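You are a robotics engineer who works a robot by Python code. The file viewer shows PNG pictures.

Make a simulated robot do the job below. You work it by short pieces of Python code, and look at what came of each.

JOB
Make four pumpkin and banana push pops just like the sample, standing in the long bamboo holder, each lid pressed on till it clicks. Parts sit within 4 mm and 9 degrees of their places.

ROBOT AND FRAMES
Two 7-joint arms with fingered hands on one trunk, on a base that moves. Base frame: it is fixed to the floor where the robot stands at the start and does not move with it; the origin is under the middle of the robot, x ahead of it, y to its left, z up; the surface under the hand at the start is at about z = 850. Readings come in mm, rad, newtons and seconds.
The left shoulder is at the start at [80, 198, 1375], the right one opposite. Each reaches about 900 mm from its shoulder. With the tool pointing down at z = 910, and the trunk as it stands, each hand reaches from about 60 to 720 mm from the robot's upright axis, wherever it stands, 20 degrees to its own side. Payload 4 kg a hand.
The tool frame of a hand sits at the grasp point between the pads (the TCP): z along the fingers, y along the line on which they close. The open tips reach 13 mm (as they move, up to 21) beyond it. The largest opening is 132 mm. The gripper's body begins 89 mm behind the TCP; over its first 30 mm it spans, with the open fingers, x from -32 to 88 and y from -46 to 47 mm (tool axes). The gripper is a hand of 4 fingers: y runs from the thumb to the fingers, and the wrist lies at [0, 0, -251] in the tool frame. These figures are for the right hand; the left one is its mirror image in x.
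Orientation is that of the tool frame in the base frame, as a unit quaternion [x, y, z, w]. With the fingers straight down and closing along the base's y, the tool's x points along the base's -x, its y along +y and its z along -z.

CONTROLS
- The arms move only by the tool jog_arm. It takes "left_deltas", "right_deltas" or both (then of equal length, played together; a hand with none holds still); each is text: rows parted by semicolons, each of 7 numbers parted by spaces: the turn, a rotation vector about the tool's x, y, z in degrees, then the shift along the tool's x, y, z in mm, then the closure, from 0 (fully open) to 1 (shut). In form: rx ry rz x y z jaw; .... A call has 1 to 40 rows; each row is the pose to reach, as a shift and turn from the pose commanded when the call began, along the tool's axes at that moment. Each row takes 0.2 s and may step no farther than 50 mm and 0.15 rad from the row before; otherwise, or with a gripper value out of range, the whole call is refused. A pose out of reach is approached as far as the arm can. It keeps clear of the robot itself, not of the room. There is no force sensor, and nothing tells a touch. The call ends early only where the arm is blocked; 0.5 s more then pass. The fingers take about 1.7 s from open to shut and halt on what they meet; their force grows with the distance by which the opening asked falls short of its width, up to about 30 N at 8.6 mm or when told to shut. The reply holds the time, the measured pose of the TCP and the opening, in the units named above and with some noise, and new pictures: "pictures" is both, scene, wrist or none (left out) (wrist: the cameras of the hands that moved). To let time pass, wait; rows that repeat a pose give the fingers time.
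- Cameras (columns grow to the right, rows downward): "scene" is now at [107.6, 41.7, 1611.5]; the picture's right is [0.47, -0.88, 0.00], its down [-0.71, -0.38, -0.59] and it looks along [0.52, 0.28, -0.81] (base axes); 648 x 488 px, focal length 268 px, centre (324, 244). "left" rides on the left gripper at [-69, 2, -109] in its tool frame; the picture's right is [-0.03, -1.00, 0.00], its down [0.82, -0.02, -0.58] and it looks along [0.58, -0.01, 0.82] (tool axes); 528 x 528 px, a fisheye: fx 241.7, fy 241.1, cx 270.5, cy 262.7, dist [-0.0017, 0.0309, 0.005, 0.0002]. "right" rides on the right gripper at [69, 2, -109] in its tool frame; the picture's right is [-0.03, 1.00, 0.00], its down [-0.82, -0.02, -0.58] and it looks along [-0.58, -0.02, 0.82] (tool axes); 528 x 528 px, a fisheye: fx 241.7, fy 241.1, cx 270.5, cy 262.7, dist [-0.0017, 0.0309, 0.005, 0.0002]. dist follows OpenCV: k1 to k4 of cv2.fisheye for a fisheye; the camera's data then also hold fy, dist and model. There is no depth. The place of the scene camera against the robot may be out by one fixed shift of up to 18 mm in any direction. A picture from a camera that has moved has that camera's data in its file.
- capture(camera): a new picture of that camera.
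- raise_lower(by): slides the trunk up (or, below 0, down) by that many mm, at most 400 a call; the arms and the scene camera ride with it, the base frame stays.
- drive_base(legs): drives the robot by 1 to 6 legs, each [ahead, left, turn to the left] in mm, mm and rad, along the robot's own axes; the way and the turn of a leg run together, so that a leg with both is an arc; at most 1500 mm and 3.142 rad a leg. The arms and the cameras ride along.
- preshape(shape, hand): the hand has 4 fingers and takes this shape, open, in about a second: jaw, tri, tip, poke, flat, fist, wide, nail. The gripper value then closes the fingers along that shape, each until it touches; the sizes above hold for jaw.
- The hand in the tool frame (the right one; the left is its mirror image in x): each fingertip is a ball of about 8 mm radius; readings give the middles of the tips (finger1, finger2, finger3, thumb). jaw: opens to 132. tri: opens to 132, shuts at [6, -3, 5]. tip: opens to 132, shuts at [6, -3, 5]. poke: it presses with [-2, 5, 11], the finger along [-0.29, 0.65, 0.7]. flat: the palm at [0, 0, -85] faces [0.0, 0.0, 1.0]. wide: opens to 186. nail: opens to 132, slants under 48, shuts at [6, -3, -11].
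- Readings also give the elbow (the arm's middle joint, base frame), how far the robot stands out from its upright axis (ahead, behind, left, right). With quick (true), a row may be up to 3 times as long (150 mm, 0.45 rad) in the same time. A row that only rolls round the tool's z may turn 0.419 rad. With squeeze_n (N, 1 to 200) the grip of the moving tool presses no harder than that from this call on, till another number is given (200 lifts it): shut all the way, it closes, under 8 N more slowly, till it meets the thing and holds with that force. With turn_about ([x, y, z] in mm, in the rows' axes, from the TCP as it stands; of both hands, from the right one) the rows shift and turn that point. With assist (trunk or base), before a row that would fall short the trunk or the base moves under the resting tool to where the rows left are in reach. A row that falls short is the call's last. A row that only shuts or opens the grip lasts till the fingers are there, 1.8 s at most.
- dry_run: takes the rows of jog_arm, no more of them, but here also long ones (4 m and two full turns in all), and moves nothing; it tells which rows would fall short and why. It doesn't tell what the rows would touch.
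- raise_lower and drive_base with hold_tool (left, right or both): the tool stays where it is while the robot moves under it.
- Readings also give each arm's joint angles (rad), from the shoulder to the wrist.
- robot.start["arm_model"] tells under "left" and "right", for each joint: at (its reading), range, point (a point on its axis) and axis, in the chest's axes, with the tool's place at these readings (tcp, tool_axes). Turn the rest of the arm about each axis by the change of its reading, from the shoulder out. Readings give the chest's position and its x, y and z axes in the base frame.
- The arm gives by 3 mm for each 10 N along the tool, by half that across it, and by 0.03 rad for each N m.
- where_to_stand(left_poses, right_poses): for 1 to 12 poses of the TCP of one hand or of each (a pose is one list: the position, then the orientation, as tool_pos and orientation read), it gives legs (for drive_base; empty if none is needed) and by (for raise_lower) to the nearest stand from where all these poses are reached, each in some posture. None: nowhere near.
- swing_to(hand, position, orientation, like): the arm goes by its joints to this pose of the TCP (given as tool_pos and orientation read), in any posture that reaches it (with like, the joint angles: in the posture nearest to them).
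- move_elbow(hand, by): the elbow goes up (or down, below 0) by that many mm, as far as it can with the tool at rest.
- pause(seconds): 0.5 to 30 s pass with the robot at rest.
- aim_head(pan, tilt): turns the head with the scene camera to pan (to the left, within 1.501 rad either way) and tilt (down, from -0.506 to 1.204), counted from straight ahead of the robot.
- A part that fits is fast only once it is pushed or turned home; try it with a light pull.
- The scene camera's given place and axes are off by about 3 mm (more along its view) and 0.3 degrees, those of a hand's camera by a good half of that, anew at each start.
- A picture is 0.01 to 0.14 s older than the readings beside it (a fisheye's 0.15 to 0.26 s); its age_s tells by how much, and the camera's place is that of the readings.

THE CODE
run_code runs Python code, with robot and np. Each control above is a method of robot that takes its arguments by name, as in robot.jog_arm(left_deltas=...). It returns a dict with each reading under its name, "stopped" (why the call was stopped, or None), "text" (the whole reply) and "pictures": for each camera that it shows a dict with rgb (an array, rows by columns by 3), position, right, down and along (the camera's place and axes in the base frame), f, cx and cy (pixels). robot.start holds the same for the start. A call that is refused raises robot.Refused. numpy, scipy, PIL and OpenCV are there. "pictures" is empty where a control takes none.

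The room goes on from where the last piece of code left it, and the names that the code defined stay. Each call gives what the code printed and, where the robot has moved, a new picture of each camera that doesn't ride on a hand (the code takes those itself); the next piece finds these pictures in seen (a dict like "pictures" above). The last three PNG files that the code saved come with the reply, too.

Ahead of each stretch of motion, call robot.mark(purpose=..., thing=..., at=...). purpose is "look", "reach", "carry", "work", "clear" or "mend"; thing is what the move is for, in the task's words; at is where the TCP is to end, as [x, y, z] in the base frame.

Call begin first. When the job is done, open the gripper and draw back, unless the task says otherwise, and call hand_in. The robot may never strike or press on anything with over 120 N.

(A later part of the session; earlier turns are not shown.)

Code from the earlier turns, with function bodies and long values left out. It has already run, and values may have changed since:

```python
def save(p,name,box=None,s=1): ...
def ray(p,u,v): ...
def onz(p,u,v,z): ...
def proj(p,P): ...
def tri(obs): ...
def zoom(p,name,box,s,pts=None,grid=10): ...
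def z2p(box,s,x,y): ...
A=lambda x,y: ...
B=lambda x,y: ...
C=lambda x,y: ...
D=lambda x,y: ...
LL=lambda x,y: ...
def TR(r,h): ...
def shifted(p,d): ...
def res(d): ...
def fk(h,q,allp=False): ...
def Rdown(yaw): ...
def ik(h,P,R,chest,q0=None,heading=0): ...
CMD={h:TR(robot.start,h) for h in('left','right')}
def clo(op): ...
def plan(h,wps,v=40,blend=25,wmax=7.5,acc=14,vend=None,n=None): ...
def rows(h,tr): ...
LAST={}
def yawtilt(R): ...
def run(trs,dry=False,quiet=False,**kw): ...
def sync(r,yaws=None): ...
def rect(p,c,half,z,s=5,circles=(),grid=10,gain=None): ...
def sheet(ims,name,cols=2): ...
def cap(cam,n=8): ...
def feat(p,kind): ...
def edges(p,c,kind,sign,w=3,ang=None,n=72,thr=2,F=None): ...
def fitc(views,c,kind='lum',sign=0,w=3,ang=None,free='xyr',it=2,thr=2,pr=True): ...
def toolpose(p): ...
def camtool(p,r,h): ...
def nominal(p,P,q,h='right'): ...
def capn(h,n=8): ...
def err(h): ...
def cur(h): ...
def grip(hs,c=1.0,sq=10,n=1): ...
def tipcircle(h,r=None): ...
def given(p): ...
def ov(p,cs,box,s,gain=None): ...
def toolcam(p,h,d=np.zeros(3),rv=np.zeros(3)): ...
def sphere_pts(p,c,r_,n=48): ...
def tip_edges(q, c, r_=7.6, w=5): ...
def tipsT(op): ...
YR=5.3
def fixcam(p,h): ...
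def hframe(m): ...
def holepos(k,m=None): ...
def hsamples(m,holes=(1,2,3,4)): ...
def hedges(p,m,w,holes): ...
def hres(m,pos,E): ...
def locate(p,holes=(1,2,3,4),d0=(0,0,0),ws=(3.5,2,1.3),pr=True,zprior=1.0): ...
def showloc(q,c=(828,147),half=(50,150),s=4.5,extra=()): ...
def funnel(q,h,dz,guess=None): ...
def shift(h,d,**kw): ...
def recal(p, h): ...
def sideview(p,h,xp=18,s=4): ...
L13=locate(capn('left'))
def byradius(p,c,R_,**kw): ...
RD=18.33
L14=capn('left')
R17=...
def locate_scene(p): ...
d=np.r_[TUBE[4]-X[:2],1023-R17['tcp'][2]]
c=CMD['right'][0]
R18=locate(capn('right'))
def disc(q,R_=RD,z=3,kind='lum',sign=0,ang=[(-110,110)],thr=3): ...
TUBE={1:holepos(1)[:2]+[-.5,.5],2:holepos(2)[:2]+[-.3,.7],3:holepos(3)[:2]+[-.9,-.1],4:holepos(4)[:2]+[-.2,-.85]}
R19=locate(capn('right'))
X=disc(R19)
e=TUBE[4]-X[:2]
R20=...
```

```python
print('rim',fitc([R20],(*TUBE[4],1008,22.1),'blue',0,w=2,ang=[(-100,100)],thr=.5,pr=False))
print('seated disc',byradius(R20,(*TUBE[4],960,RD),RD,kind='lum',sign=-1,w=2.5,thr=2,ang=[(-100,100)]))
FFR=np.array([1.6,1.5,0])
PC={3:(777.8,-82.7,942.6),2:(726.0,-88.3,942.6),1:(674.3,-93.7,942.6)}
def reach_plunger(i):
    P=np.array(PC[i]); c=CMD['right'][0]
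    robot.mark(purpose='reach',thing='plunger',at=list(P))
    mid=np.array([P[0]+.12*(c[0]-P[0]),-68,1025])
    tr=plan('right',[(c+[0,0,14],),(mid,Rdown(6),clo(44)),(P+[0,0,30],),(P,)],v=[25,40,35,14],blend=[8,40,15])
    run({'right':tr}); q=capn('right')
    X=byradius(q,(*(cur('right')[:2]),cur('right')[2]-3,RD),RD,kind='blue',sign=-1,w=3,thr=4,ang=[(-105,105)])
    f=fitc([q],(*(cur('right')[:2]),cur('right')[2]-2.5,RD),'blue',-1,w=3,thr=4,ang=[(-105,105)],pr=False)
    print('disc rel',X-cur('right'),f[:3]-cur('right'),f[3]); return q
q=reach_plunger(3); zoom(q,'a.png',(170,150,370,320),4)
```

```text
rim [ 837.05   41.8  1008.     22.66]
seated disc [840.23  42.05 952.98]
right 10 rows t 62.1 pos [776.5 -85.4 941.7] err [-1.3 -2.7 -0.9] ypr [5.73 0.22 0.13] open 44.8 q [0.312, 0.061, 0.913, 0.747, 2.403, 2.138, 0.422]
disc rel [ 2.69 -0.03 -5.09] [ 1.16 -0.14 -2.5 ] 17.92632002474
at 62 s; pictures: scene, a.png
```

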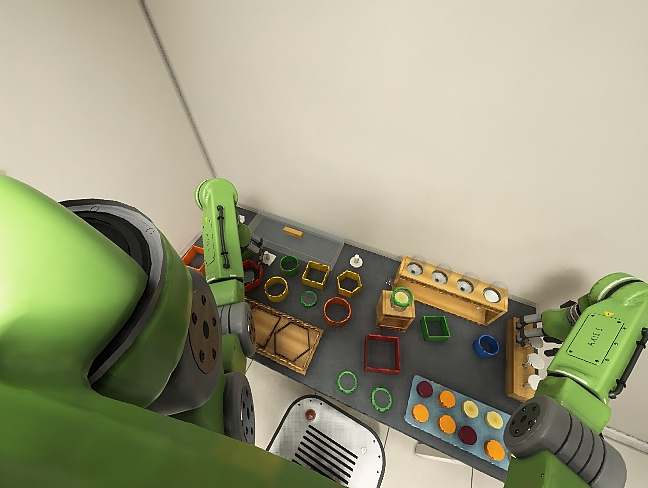

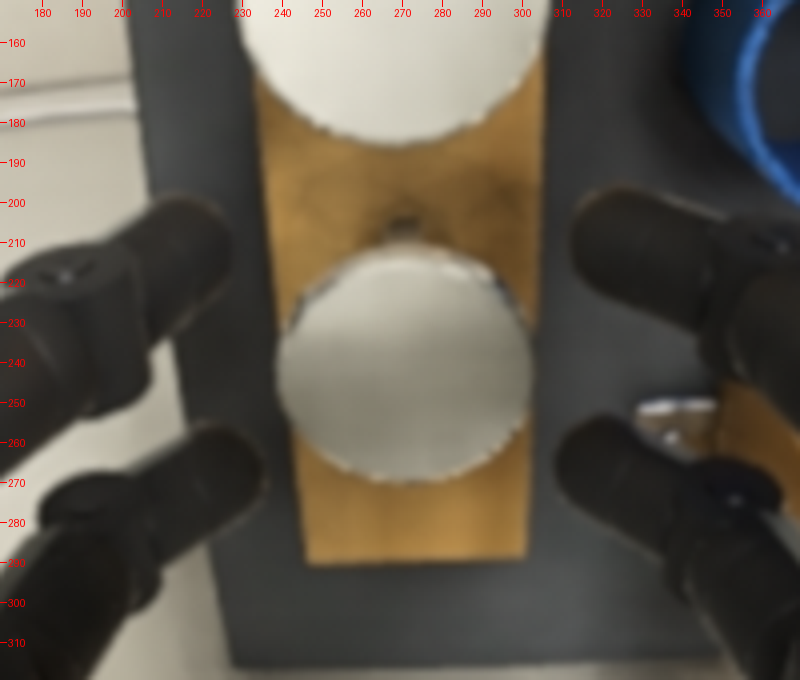

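```python
X=byradius(q,(*(cur('right')[:2]+[-51,-6]),cur('right')[2]-3,RD),RD,kind='blue',sign=-1,w=3,thr=5); print(X-cur('right'))
dz=X[2]-cur('right')[2]+2.0
if abs(dz)>0.8: shift('right',[0,0,dz])
grip(['right'],sq=6); print(tipcircle('right')[0])
def carry_plunger(k):
    c=CMD['right'][0]; tc=tipcircle('right')[0]; T=np.r_[TUBE[k],1112]-Rdown(YR)@np.array([tc[0]-.3,tc[1],0])+FFR
    robot.mark(purpose='carry',thing='plunger into its tube',at=[T[0],T[1],1022])
    up=np.array([max(c[0],790),max(c[1]+25,-60),1112])
    tr=plan('right',[(c+[0,0,50],),(up,),(T,Rdown(YR)),(T+[0,0,-25],)],v=[14,38,38,15],blend=[12,40,12])
    d=run({'right':tr},dry=True)
    if 'every row' not in d['text']: raise RuntimeError
    return tr
tr=carry_plunger(3)
for a in tr: print(a[0])
```

```text
[-50.66  -5.48  -3.96]
right 1 rows t 62.6 pos [777.2 -85.6 940.7] err [-0.6  -2.9   0.06] ypr [5.73 0.22 0.13] open 44.8 q [0.312, 0.063, 0.908, 0.749, 2.407, 2.133, 0.424]
right 1 rows t 64.3 pos [776.  -84.9 941.1] err [-1.8  -2.2   0.46] ypr [5.73 0.22 0.13] open 17.9 q [0.312, 0.061, 0.909, 0.749, 2.405, 2.135, 0.424]
right tips [[18.1, 14.0, 3.2], [-17.8, 15.3, 3.6], [-18.2, -16.5, 5.2], [18.1, -15.3, 3.5]]
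[-0.48 -0.74 23.66]
15 rows every row is in reach
right fingertips at the last pose, as now bent (base frame): [[810.0, 125.0, 1082.0], [846.0, 129.0, 1082.0], [849.0, 97.0, 1081.0], [812.0, 96.0, 1082.0]]
[777.8  -82.7  947.38]
[777.8  -82.7  961.12]
[777.8  -82.7  974.86]
[778.   -82.28 988.59]
[ 779.44  -79.34 1006.97]
[ 782.57  -72.92 1038.11]
[ 786.23  -65.42 1074.47]
[ 792.32  -46.44 1104.86]
[ 801.01  -11.47 1112.  ]
[ 809.65   24.81 1112.  ]
[ 818.3   61.1 1112. ]
[ 826.03   93.56 1112.  ]
[ 830.46  112.14 1107.99]
[ 830.95  114.22 1093.74]
[ 830.95  114.22 1087.  ]
at 64 s; pictures: scene
```

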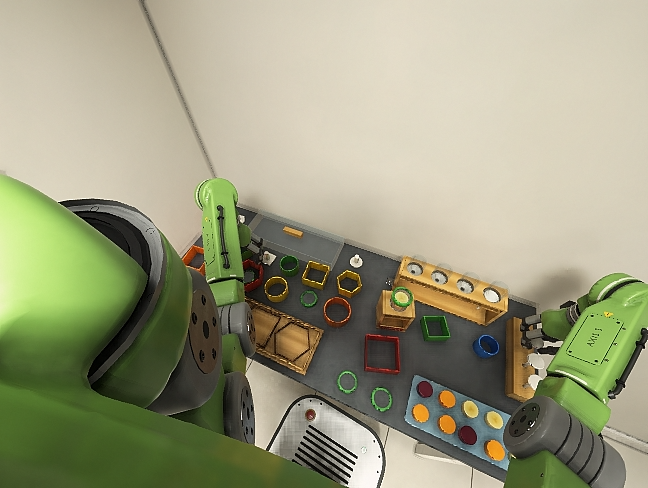

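```python
run({'right':tr})
def check_hang(k):
    q=locate(capn('right')); X=disc(q); rel=q['R'].T@(X-q['tcp']); tc=tipcircle('right')[0]
    print('disc',X,rel,'tips',tc,'to go',TUBE[k]-X[:2], 'cmd-true',CMD['right'][0]-q['tcp'])
    e=q['tcp']+q['R']@np.array([tc[0],tc[1],86])
    return q,X,ov(q,[(*e,3.5),(*TUBE[k],1008.5,22.1)],(200,150,340,290),6)
q,X,im=check_hang(3); S=cap('scene',4); sheet([im,zoom(S,None,(420,220,540,320),7)],'a.png',2)
```

```text
right 15 rows t 67.8 pos [ 830.6  112.9 1086.8] err [-0.35 -1.32 -0.2 ] ypr [ 5.16  0.12 -0.11] open 0.0 q [-0.099, 0.248, 1.108, 0.611, 2.094, 2.578, 0.536]
locate d [-2.46  0.92  0.12] n {1: 58, 2: 54, 3: 40, 4: 60, 'f': 84, 'b': 0} mad 0.31
disc [ 834.28  116.37 1091.64] [-6.34  1.97 -4.73] tips [ 0.    0.42 18.92] to go [-4.09 -4.31] cmd-true [2.82 0.4  0.08]
at 68 s; pictures: scene, a.png
```

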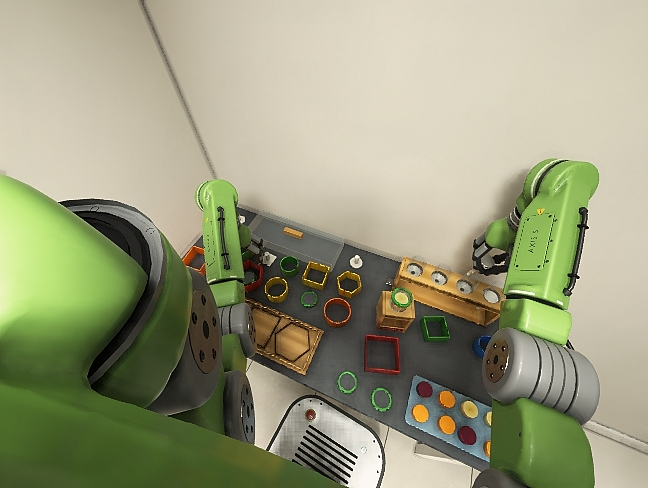

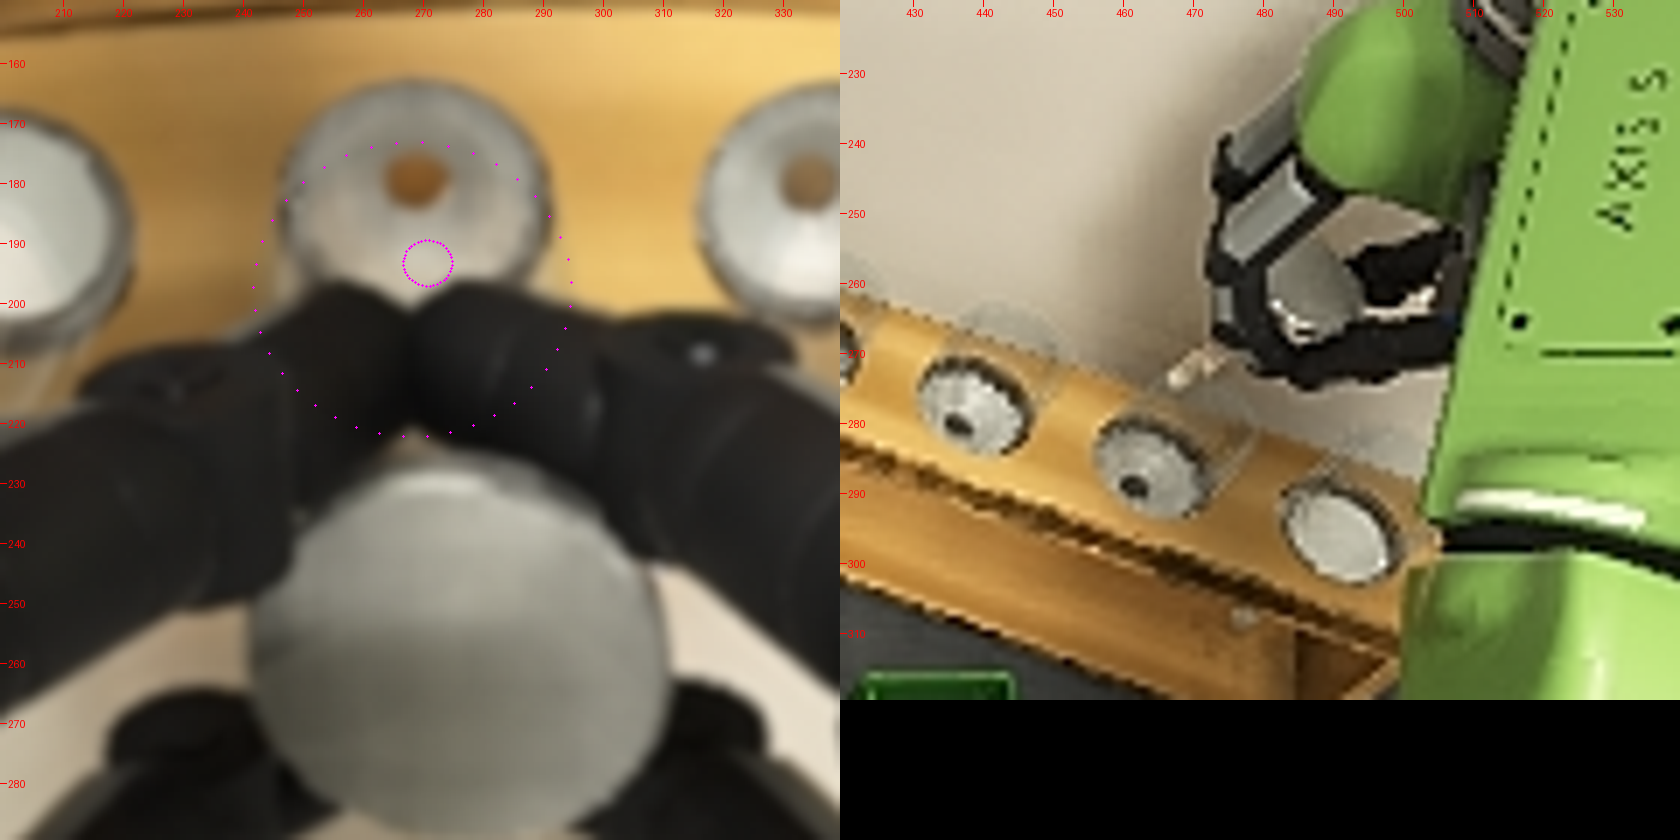

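```python
S=cap('scene',10)
print(LAST['right_fingertips'])
X=byradius(q,(837,115,1092,RD),RD,kind='lum',sign=0,w=3,thr=3,ang=[(-120,120)]); print(X,q['R'].T@(X-q['tcp']),proj(S,X))
Xs,e=tri([(q,275.5,260),(S,487.3,260.5)]); print('tri',Xs,e)
d=ray(S,468,273)
for z in(1002,1006,1010,1014,1018): P=onz(S,468,273,z); print(P,np.linalg.norm(P-Xs),proj(q,P))
sheet([ov(q,[(*X,RD)],(220,190,330,310),7),zoom(S,None,(450,240,510,300),14)],'a.png',2)
```

```text
[[18.2, 5.5, 3.5], [-18.1, 6.0, 5.1], [-18.0, -5.3, 5.5], [17.6, -6.6, 4.7]]
[ 831.84  117.2  1098.43] [ -3.97   3.   -11.52] [485.97 259.96]
tri [ 826.15  116.13 1104.41] [array([0.1, 0.4]), array([-0. ,  0.1])]
[ 851.28  121.94 1002.  ] 105.60658260707842 [277.86 218.78]
[ 848.1   123.01 1006.  ] 101.06314173353216 [279.5  217.51]
[ 844.93  124.09 1010.  ] 96.58790176921572 [281.21 216.19]
[ 841.76  125.16 1014.  ] 92.19079532864788 [283.  214.8]
[ 838.58  126.24 1018.  ] 87.88355103487201 [284.88 213.35]
at 68 s; pictures: a.png
```

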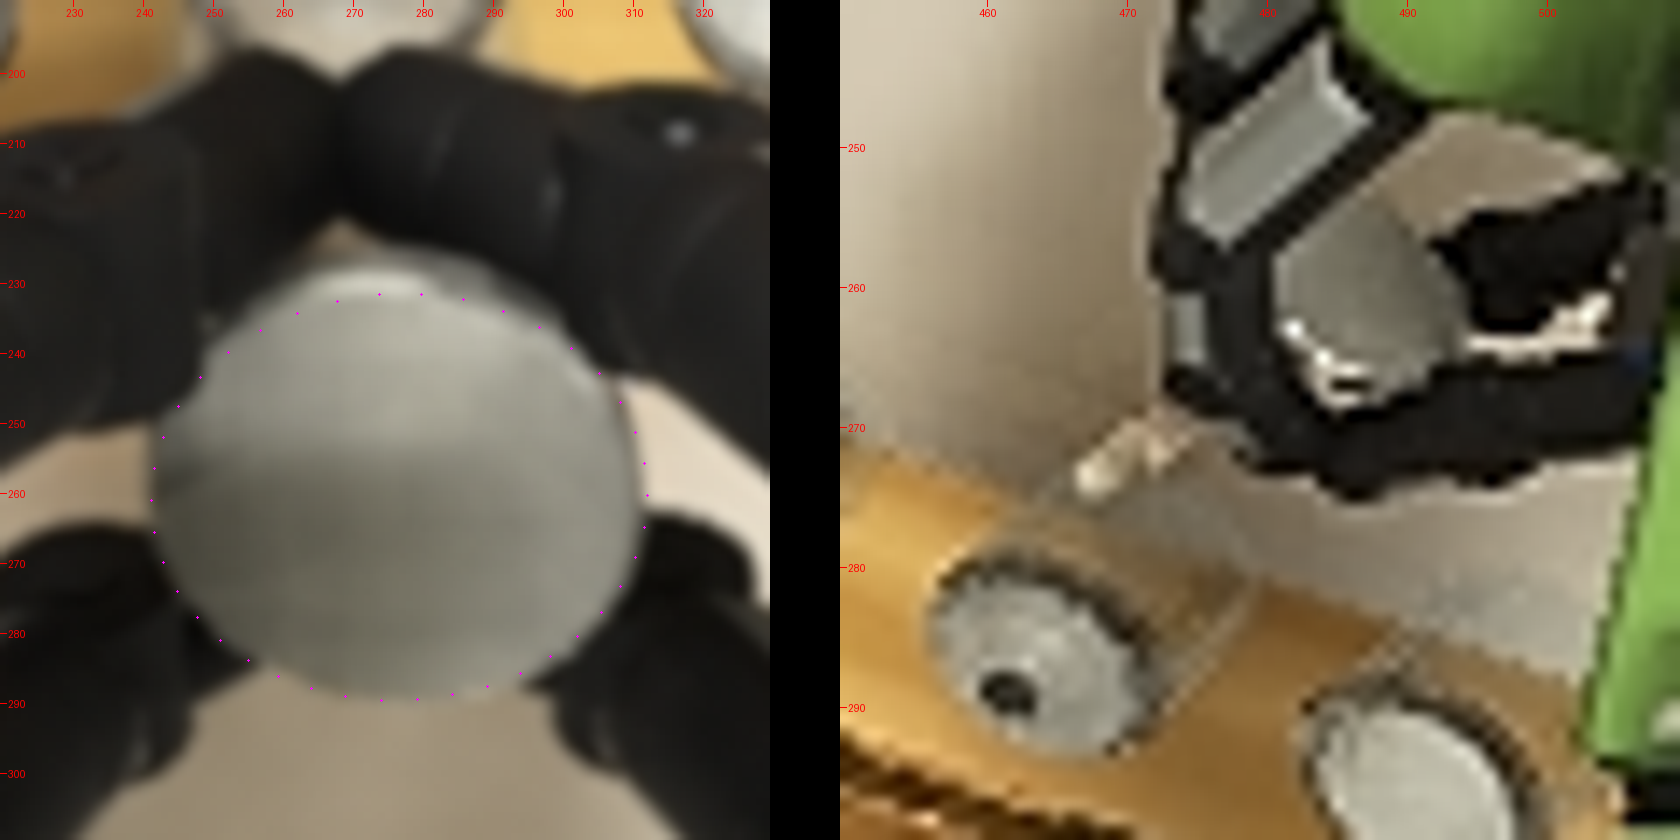

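```python
robot.mark(purpose='mend',thing='plunger hanging on the fingers, into its tube',at=[826,106,1050])
c=CMD['right'][0]
run({'right':plan('right',[(c+[-4,-8,-2],),(c+[-4,-8,-36],)],v=[8,12],blend=3)})
run({'right':[(CMD['right'][0],CMD['right'][1],clo(10))]})
q=locate(capn('right')); S=cap('scene',8); print(LAST['right_fingertips'],q['tcp'])
sheet([ov(q,[(*TUBE[3],1008.5,22.1)],(210,160,330,310),6),zoom(S,None,(440,245,505,305),14)],'a.png',2)
```

```text
right 5 rows t 69.2 pos [ 825.4  103.6 1049.9] err [-1.55 -2.62 -1.1 ] ypr [ 5.16  0.12 -0.11] open 0.0 q [-0.084, 0.206, 1.018, 0.7, 2.166, 2.489, 0.59]
right 1 rows t 70.2 pos [ 825.5  103.7 1050.3] err [-1.45 -2.52 -0.7 ] ypr [ 5.16  0.01 -0.11] open 10.5 q [-0.084, 0.206, 1.019, 0.702, 2.166, 2.489, 0.59]
locate d [-0.49  1.21  0.47] n {1: 59, 2: 40, 3: 27, 4: 38, 'f': 84, 'b': 13} mad 0.27
[[17.5, 13.2, 5.0], [-17.4, 12.7, 5.3], [-18.3, -13.1, 6.0], [18.2, -12.7, 4.9]] [ 825.01  104.91 1050.77]
at 70 s; pictures: scene, a.png
```

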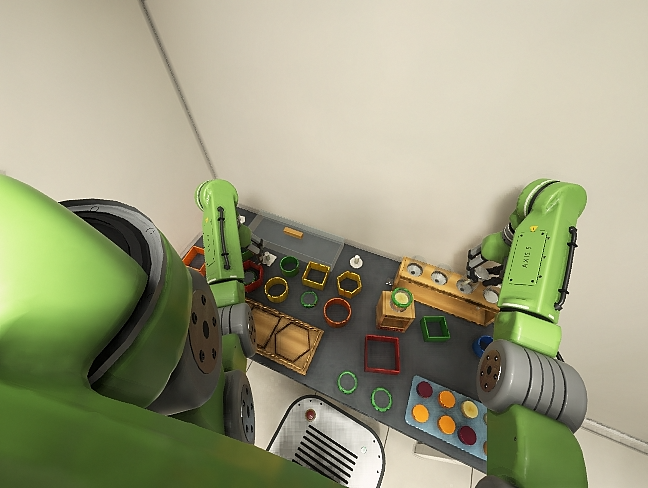

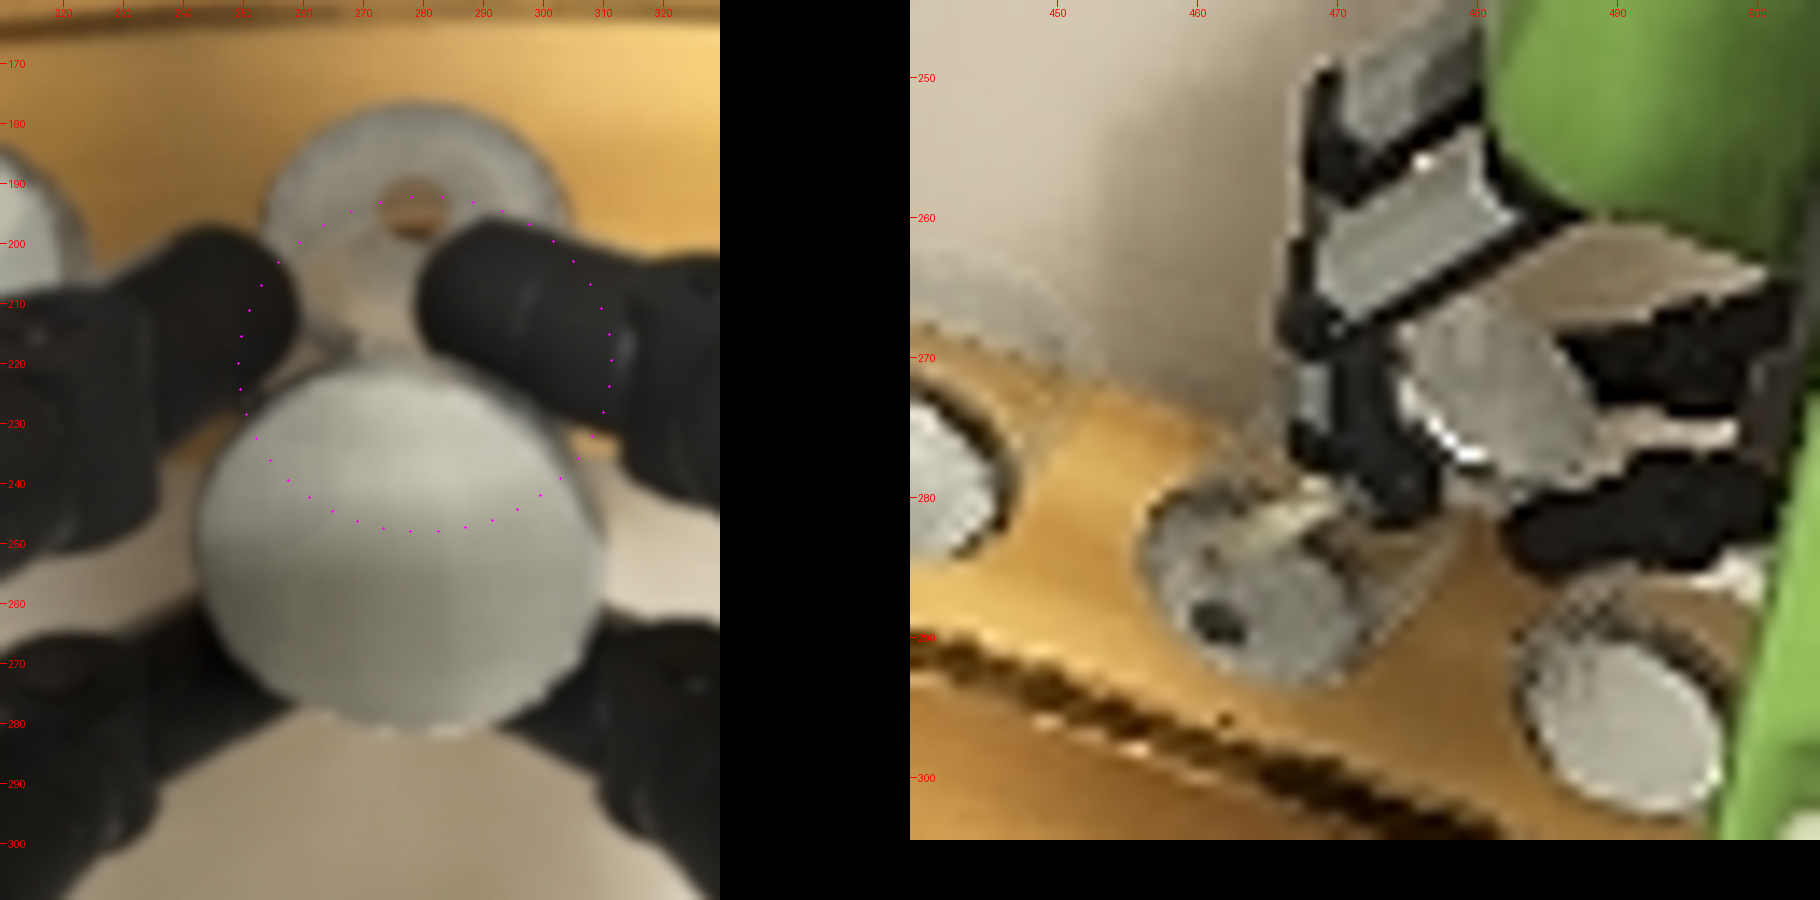

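```python
Xs,e=tri([(q,276.3,251.3),(S,481.7,272.6)]); print('tri',Xs,e,Xs-q['tcp'])
X=byradius(q,(*Xs,RD),RD,kind='lum',sign=0,w=3,thr=3,ang=[(-120,120)]); print(X,proj(S,X))
for z in(968,972,976,980,984): P=onz(S,461.8,283.8,z); print(P,np.linalg.norm(P-Xs),proj(q,P),P[:2]-TUBE[3])
print(proj(S,np.r_[TUBE[3],949]))
sheet([ov(q,[],(250,185,300,230),14,(60,200))],'a.png',2)
```

```text
tri [ 823.3   107.58 1058.9 ] [array([0. , 0.1]), array([0., 0.])] [-1.71  2.67  8.12]
[ 826.4   108.2  1056.68] [481.25 272.  ]
[834.4  121.16 968.  ] 92.57366018178013 [288.92 206.88] [4.2  9.11]
[831.49 122.19 972.  ] 88.49570521423624 [290.78 205.57] [ 1.29 10.13]
[828.57 123.21 976.  ] 84.52322390789176 [292.72 204.21] [-1.62 11.16]
[825.66 124.24 980.  ] 80.67179912898636 [294.75 202.78] [-4.54 12.19]
[822.75 125.27 984.  ] 76.95960775716543 [296.89 201.28] [-7.45 13.21]
[462.   289.45]
at 70 s; pictures: a.png
```

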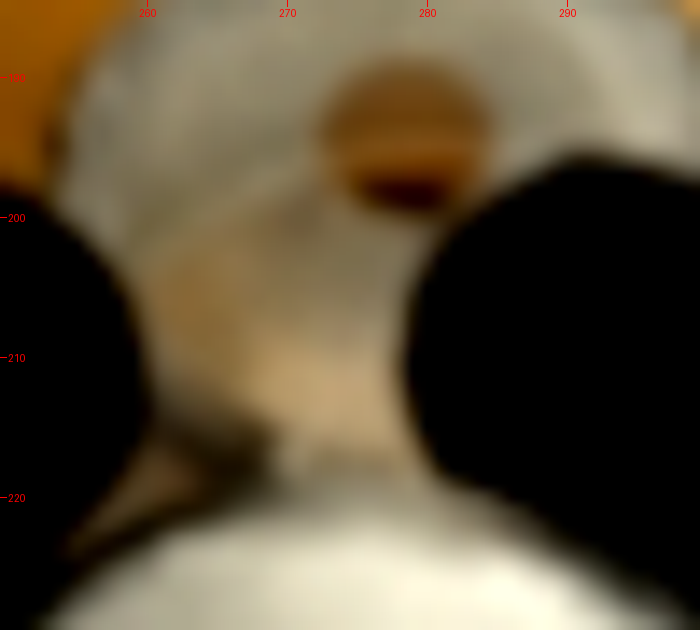

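```python
c=CMD['right'][0]; ctr=c+np.r_[TUBE[3]-q['tcp'][:2],-6]
run({'right':plan('right',[(ctr+[1,15.5,0],)],v=7,acc=5)+plan('right',[(ctr+[1,15.5,0],)],v=7,acc=5)[-1:]})
q1=capn('right',4); S1_=cap('scene',4)
run({'right':plan('right',[(ctr,)],v=6,acc=4)})
q=locate(capn('right')); S=cap('scene',8); print(LAST['right_fingertips'],q['tcp'],TUBE[3])
sheet([ov(q1,[],(210,160,330,310),5),zoom(S1_,None,(440,245,505,305),12),ov(q,[(*TUBE[3],1008.5,22.1)],(210,160,330,310),5),zoom(S,None,(440,245,505,305),12)],'a.png',2)
```

```text
right 6 rows t 71.6 pos [ 832.1  127.  1044.1] err [-1.04 -1.87 -0.9 ] ypr [ 5.16  0.01 -0.23] open 10.6 q [-0.129, 0.257, 0.949, 0.703, 2.189, 2.457, 0.658]
right 5 rows t 73.0 pos [ 831.   111.9 1043.6] err [-1.14 -1.47 -1.4 ] ypr [ 5.16  0.01 -0.11] open 10.6 q [-0.098, 0.239, 0.965, 0.707, 2.187, 2.461, 0.625]
locate d [-0.81  1.39  1.79] n {1: 60, 2: 41, 3: 26, 4: 42, 'f': 84, 'b': 12} mad 0.29
[[17.5, 13.2, 5.0], [-17.4, 12.7, 5.3], [-18.3, -13.1, 6.0], [18.2, -12.7, 4.9]] [ 830.19  113.29 1045.39] [830.2  112.06]
at 73 s; pictures: scene, a.png
```

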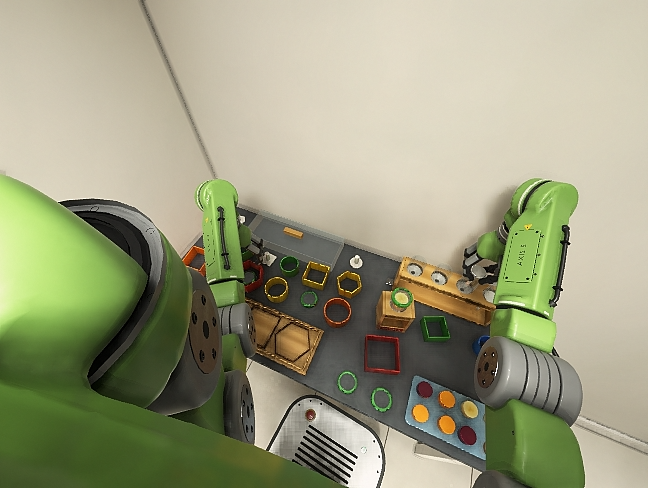

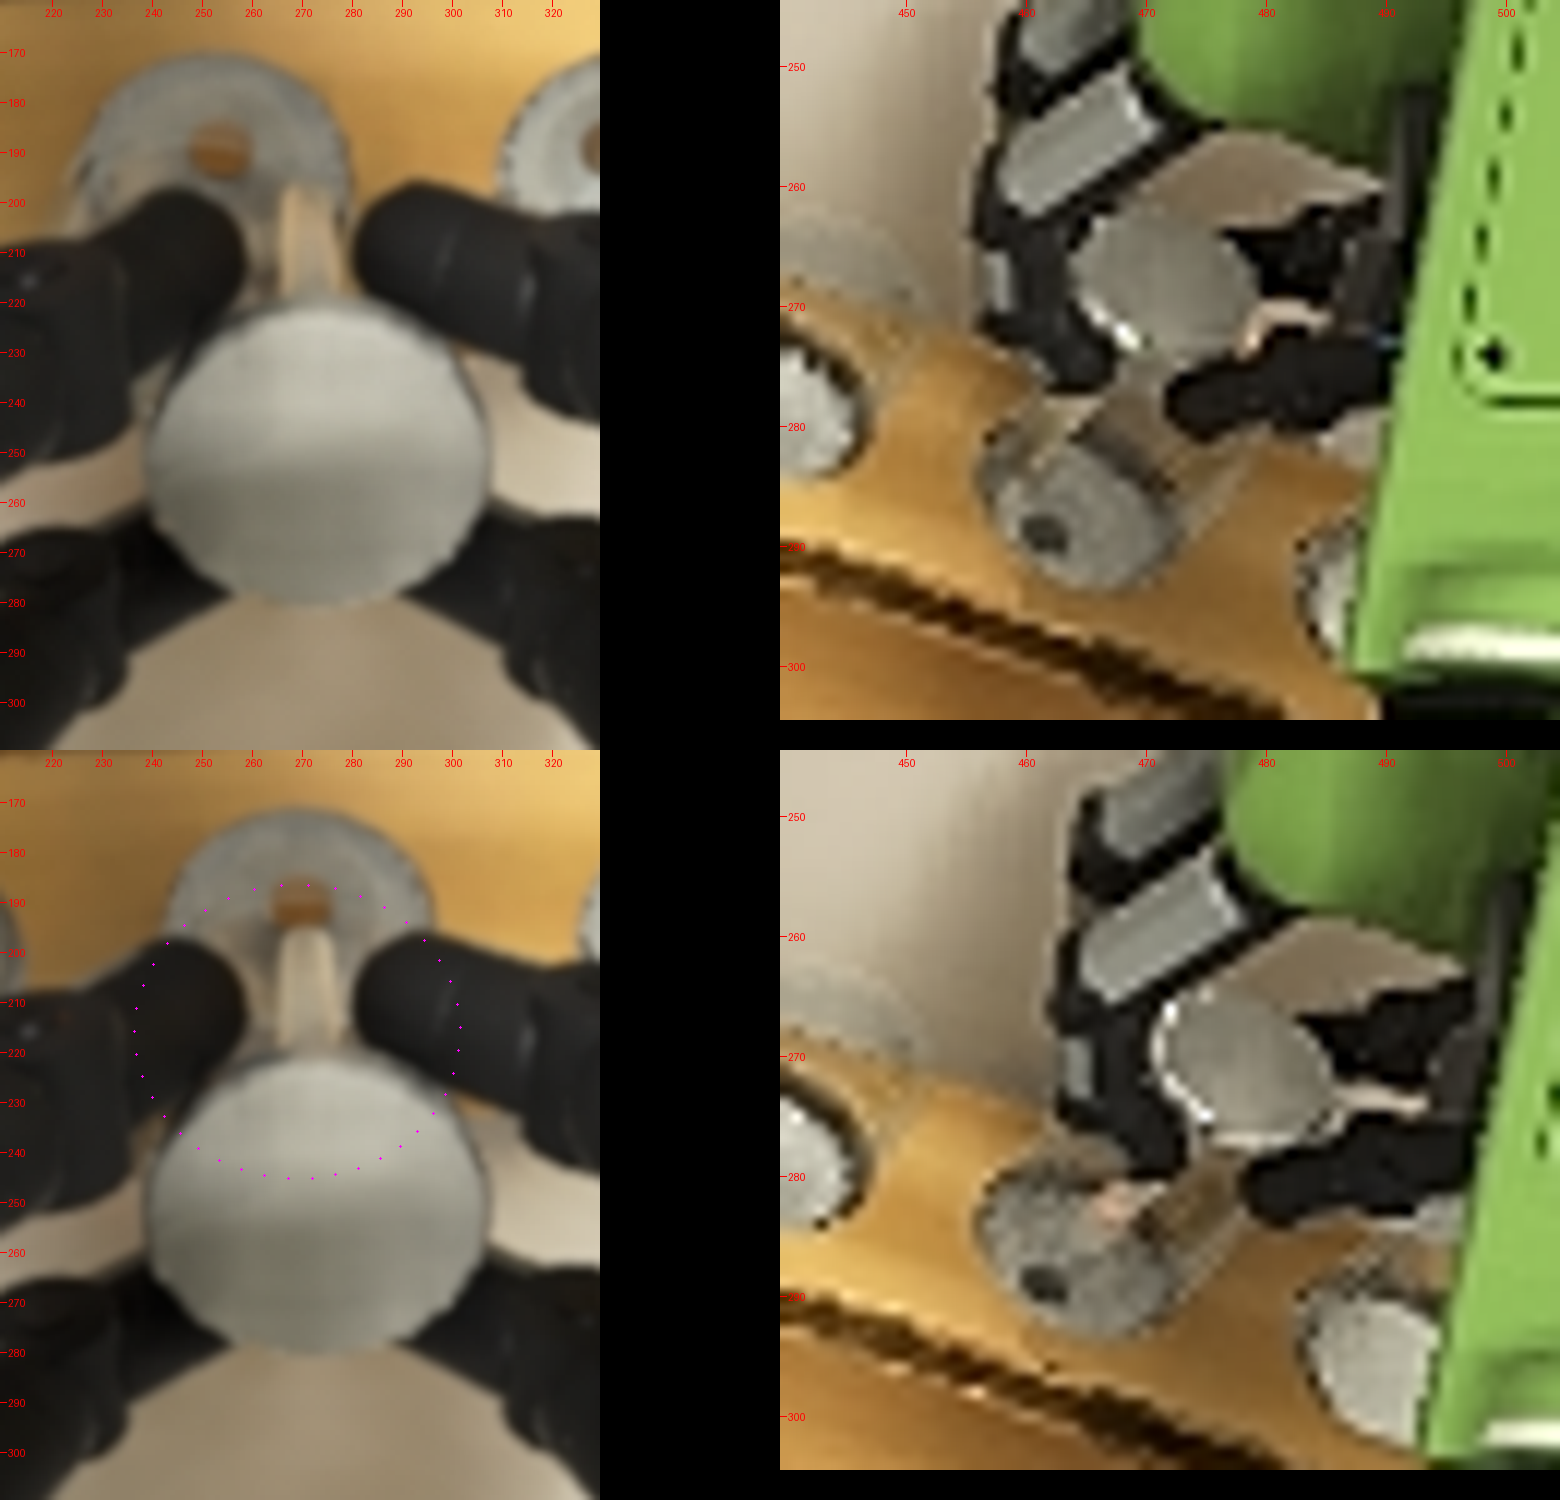

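```python
Xs,e=tri([(q,272.6,251.3),(S,478.2,271.0)]); print('disc',Xs,e,Xs-q['tcp'])
X=byradius(q,(*Xs,RD),RD,kind='lum',sign=0,w=3,thr=3,ang=[(-120,120)]); print(X)
E=onz(q,270.5,197.8,(Xs[2]+X[2])/2-83); print('end',E,proj(S,E),E[:2]-TUBE[3])
d=np.r_[TUBE[3]-(0.5*(Xs[:2]+X[:2])+q['tcp'][:2])/2,1022.3-q['tcp'][2]]; print(d)
c=CMD['right'][0]
run({'right':plan('right',[(c+[d[0],d[1],-5],),(c+d,)],v=8,acc=5,blend=2)})
q=locate(capn('right')); S=cap('scene',8); X=byradius(q,(*(q['tcp']+[0,1,8]),RD),RD,kind='lum',sign=0,w=3,thr=3,ang=[(-120,120)]); print(q['tcp'],X,TUBE[3])
sheet([ov(q,[(*TUBE[3],1008.5,22.1)],(210,160,330,310),5),zoom(S,None,(440,245,505,305),12)],'a.png',2)
```

```text
disc [ 829.16  114.15 1052.65] [array([ 0., -0.]), array([ 0., -0.])] [-1.03  0.86  7.26]
[ 829.75  114.28 1053.67]
end [829.7  113.04 970.16] [464.78 286.02] [-0.5   0.99]
[  0.38  -1.7  -23.09]
right 5 rows t 74.3 pos [ 830.8  110.3 1022.3] err [-1.72 -1.37  0.39] ypr [ 5.16  0.01 -0.11] open 11.3 q [-0.094, 0.236, 0.92, 0.709, 2.255, 2.368, 0.691]
locate d [-0.4   0.62  1.69] n {1: 52, 2: 36, 3: 21, 4: 37, 'f': 84, 'b': 17} mad 0.20
[ 830.4   110.92 1023.99] [ 834.48  112.15 1027.37] [830.2  112.06]
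at 74 s; pictures: scene, a.png
```

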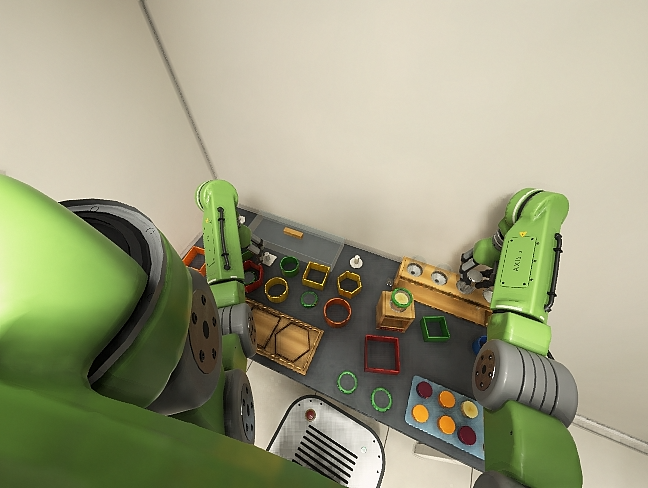

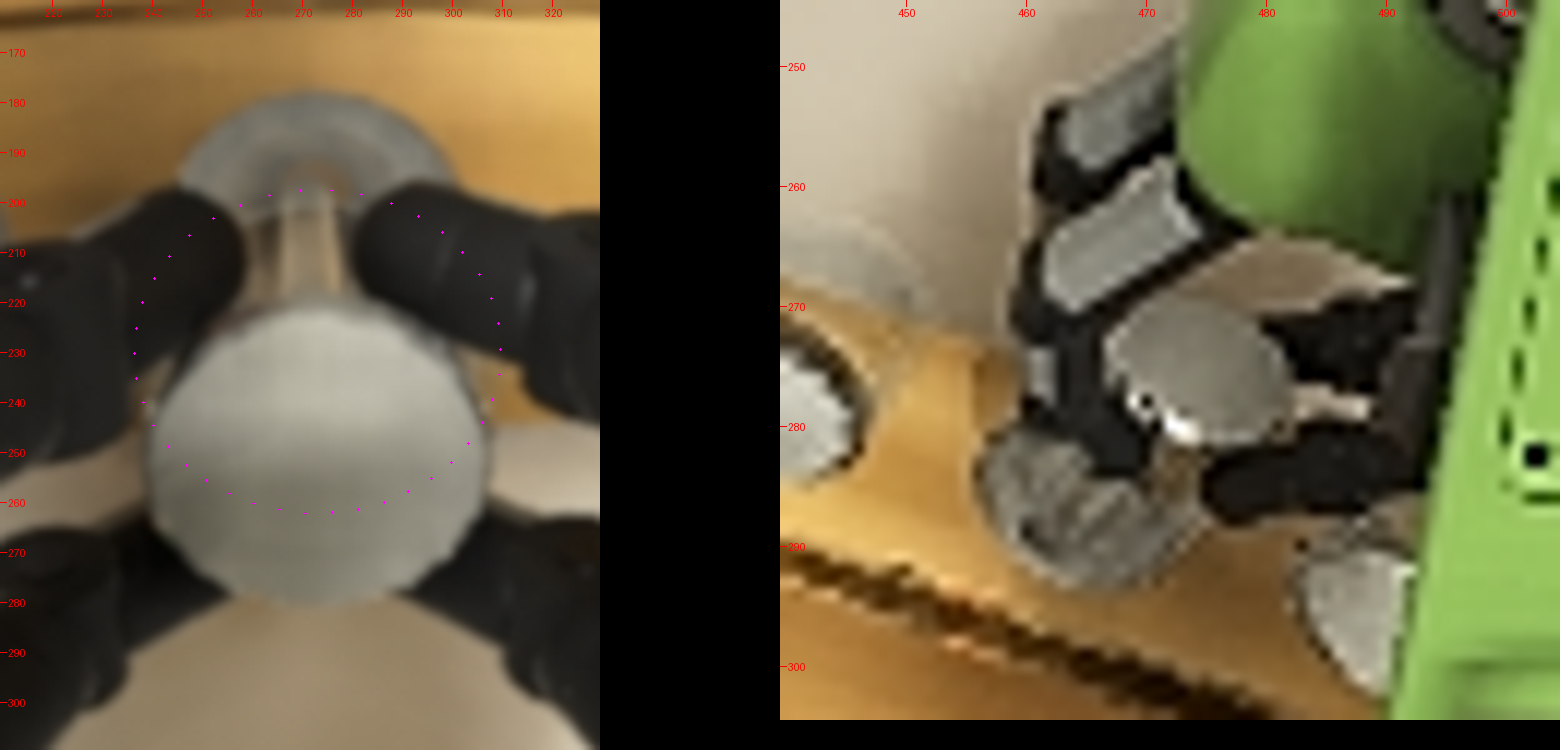

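```python
c,Rr=CMD['right']; c=c+[0,.7,-1.5]
run({'right':[(c,Rr,clo(o)) for o in(11,15,19,23,28,34,40)]})
q=locate(capn('right')); print('seated disc',byradius(q,(*TUBE[3],958,RD),RD,kind='lum',sign=-1,w=2.5,thr=2,ang=[(-100,100)]))
sheet([ov(q,[(*TUBE[3],1008.5,22.1)],(200,160,340,290),6),ov(R20,[],(200,160,340,290),6)],'a.png',2)
```

```text
right 7 rows t 76.5 pos [ 830.4  110.8 1019. ] err [-2.12 -1.57 -1.41] ypr [ 5.16  0.01 -0.11] open 40.4 q [-0.096, 0.234, 0.915, 0.712, 2.258, 2.363, 0.695]
locate d [0.39 0.57 0.58] n {1: 57, 2: 32, 3: 55, 4: 30, 'f': 84, 'b': 35} mad 0.20
seated disc [834.72 113.33 952.01]
at 77 s; pictures: scene, a.png
```

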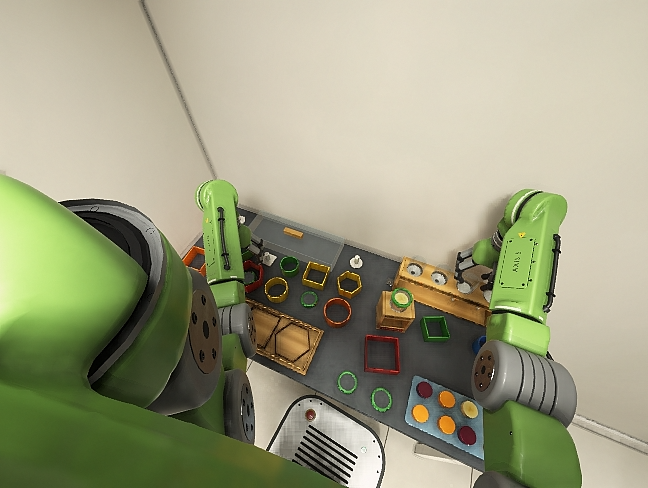

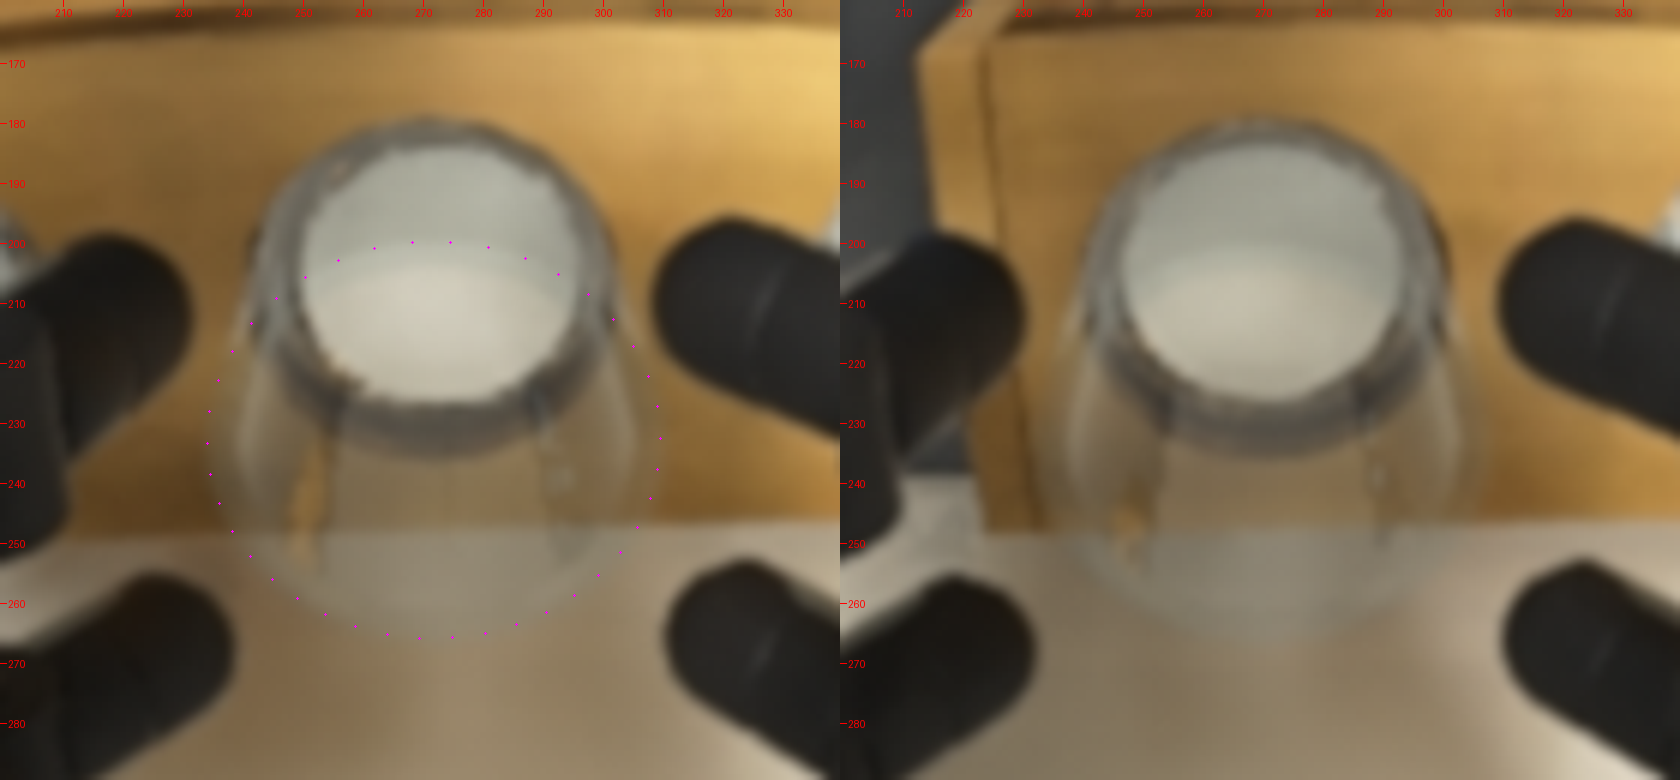

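```python
PC={2:(726.6,-88.3,942.6),1:(674.9,-93.7,942.6)}
q=reach_plunger(2)
X=byradius(q,(*(cur('right')[:2]+[-51,-6]),cur('right')[2]-3,RD),RD,kind='blue',sign=-1,w=3,thr=5); print('neighbour',X-cur('right'))
zoom(q,'a.png',(170,100,370,320),4)
```

```text
right 12 rows t 79.3 pos [723.8 -89.  942.5] err [-2.8 -0.7 -0.1] ypr [ 5.73  0.35 -0.1 ] open 43.7 q [0.358, -0.173, 1.044, 0.887, 2.363, 2.196, 0.34]
disc rel [ 2.39  0.06 -5.6 ] [ 0.58 -0.06 -2.5 ] 17.84243227852535
neighbour [-51.09  -5.34  -4.2 ]
at 79 s; pictures: scene, a.png
```

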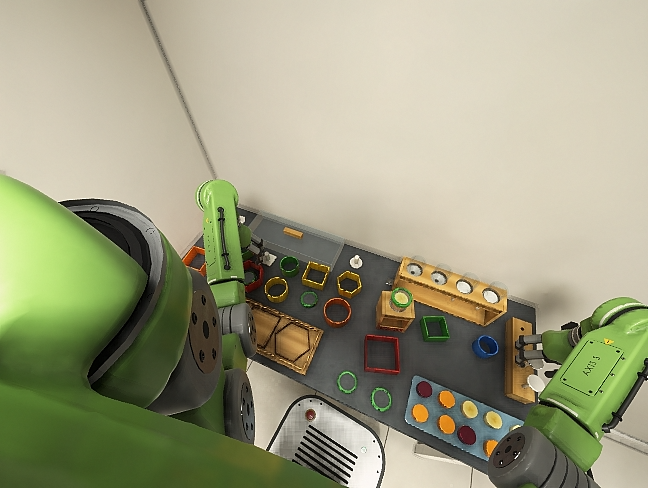

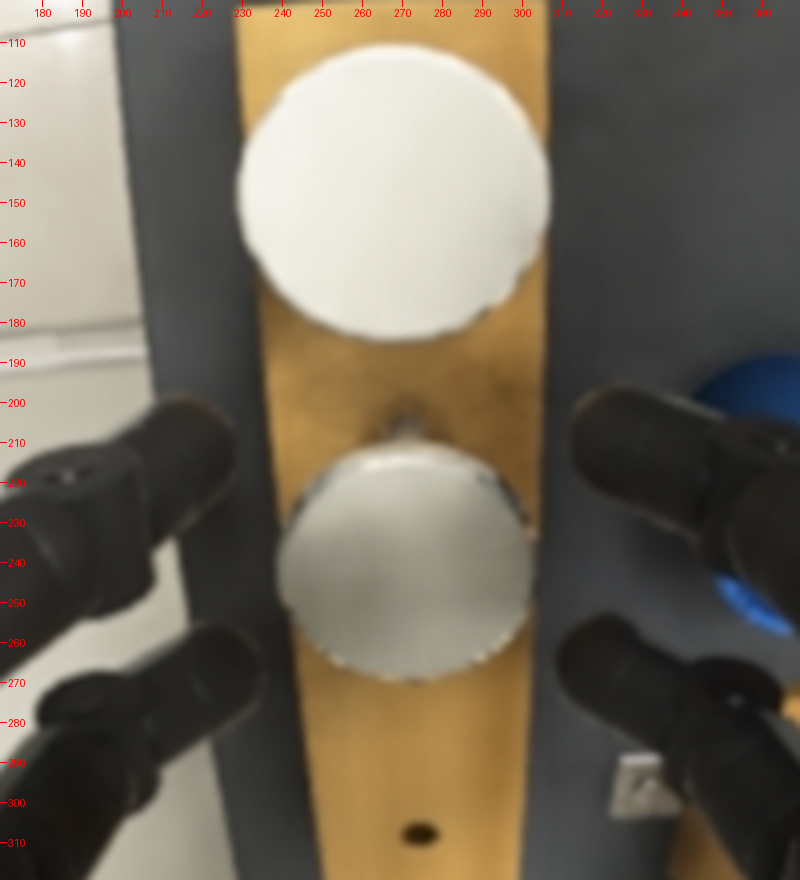

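```python
def cradle(dxy=(0,0),dz=-12):
    c,Rr=CMD['right']; c=c+[dxy[0],dxy[1],dz]
    tr=plan('right',[(c,)],v=8)+[(c,Rr,clo(o)) for o in(30,18,11,11)]
    run({'right':tr}); print(LAST['right_fingertips'])
def carry_plunger(k,zstop=1062):
    c=CMD['right'][0]; T=np.r_[TUBE[k],1103]+FFR
    robot.mark(purpose='carry',thing='plunger into its tube',at=[T[0],T[1],1022])
    up=np.array([max(c[0],775),max(c[1]+40,-35),1103])
    tr=plan('right',[(c+[0,0,6],),(c+[0,0,58],),(up,),(T,Rdown(YR)),(T+[0,0,-22],)],v=[6,14,30,30,12],blend=[0,14,40,12],acc=9)
    d=run({'right':tr},dry=True)
    if 'every row' not in d['text']: raise RuntimeError
    run({'right':tr})
def hang(k,name='a.png'):
    q=locate(capn('right')); S=cap('scene',6)
    D0=q['tcp']+[0,0,7]; E0=D0-[0,0,83]; u,v=proj(S,D0).astype(int)
    print('tcp',q['tcp'],'to go',TUBE[k]-q['tcp'][:2],'cmd-true',CMD['right'][0]-q['tcp'])
    sheet([ov(q,[(*D0,RD),(*E0,3.5)],(210,150,330,300),6),ov(S,[(*D0,RD),(*E0,3.5)],(u-45,v-25,u+25,v+40),13)],name,2)
    return q,S
cradle((1.0,0)); carry_plunger(2); q,S=hang(2)
```

```text
right 7 rows t 82.5 pos [726.1 -89.6 930.6] err [-1.5 -1.3  0. ] ypr [ 5.73  0.35 -0.21] open 10.0 q [0.358, -0.157, 1.004, 0.885, 2.389, 2.154, 0.367]
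[[17.9, 11.3, 5.1], [-17.8, 13.3, 4.6], [-19.2, -13.0, 5.2], [18.3, -13.4, 4.5]]
21 rows every row is in reach
right fingertips at the last pose, as now bent (base frame): [[806.0, 193.0, 1075.0], [841.0, 197.0, 1075.0], [844.0, 171.0, 1075.0], [808.0, 168.0, 1075.0]]
right 21 rows t 87.1 pos [ 823.7  182.3 1078.9] err [-2.1  -1.74 -2.1 ] ypr [ 5.27  0.24 -0.22] open 10.3 q [-0.239, 0.309, 0.948, 0.731, 2.04, 2.639, 0.623]
locate d [-0.92  0.87  1.84] n {1: 48, 2: 41, 3: 52, 4: 60, 'f': 84, 'b': 0} mad 0.31
tcp [ 822.78  183.17 1080.74] to go [ 1.43 -0.62] cmd-true [3.03 0.88 0.26]
at 87 s; pictures: scene, a.png
```

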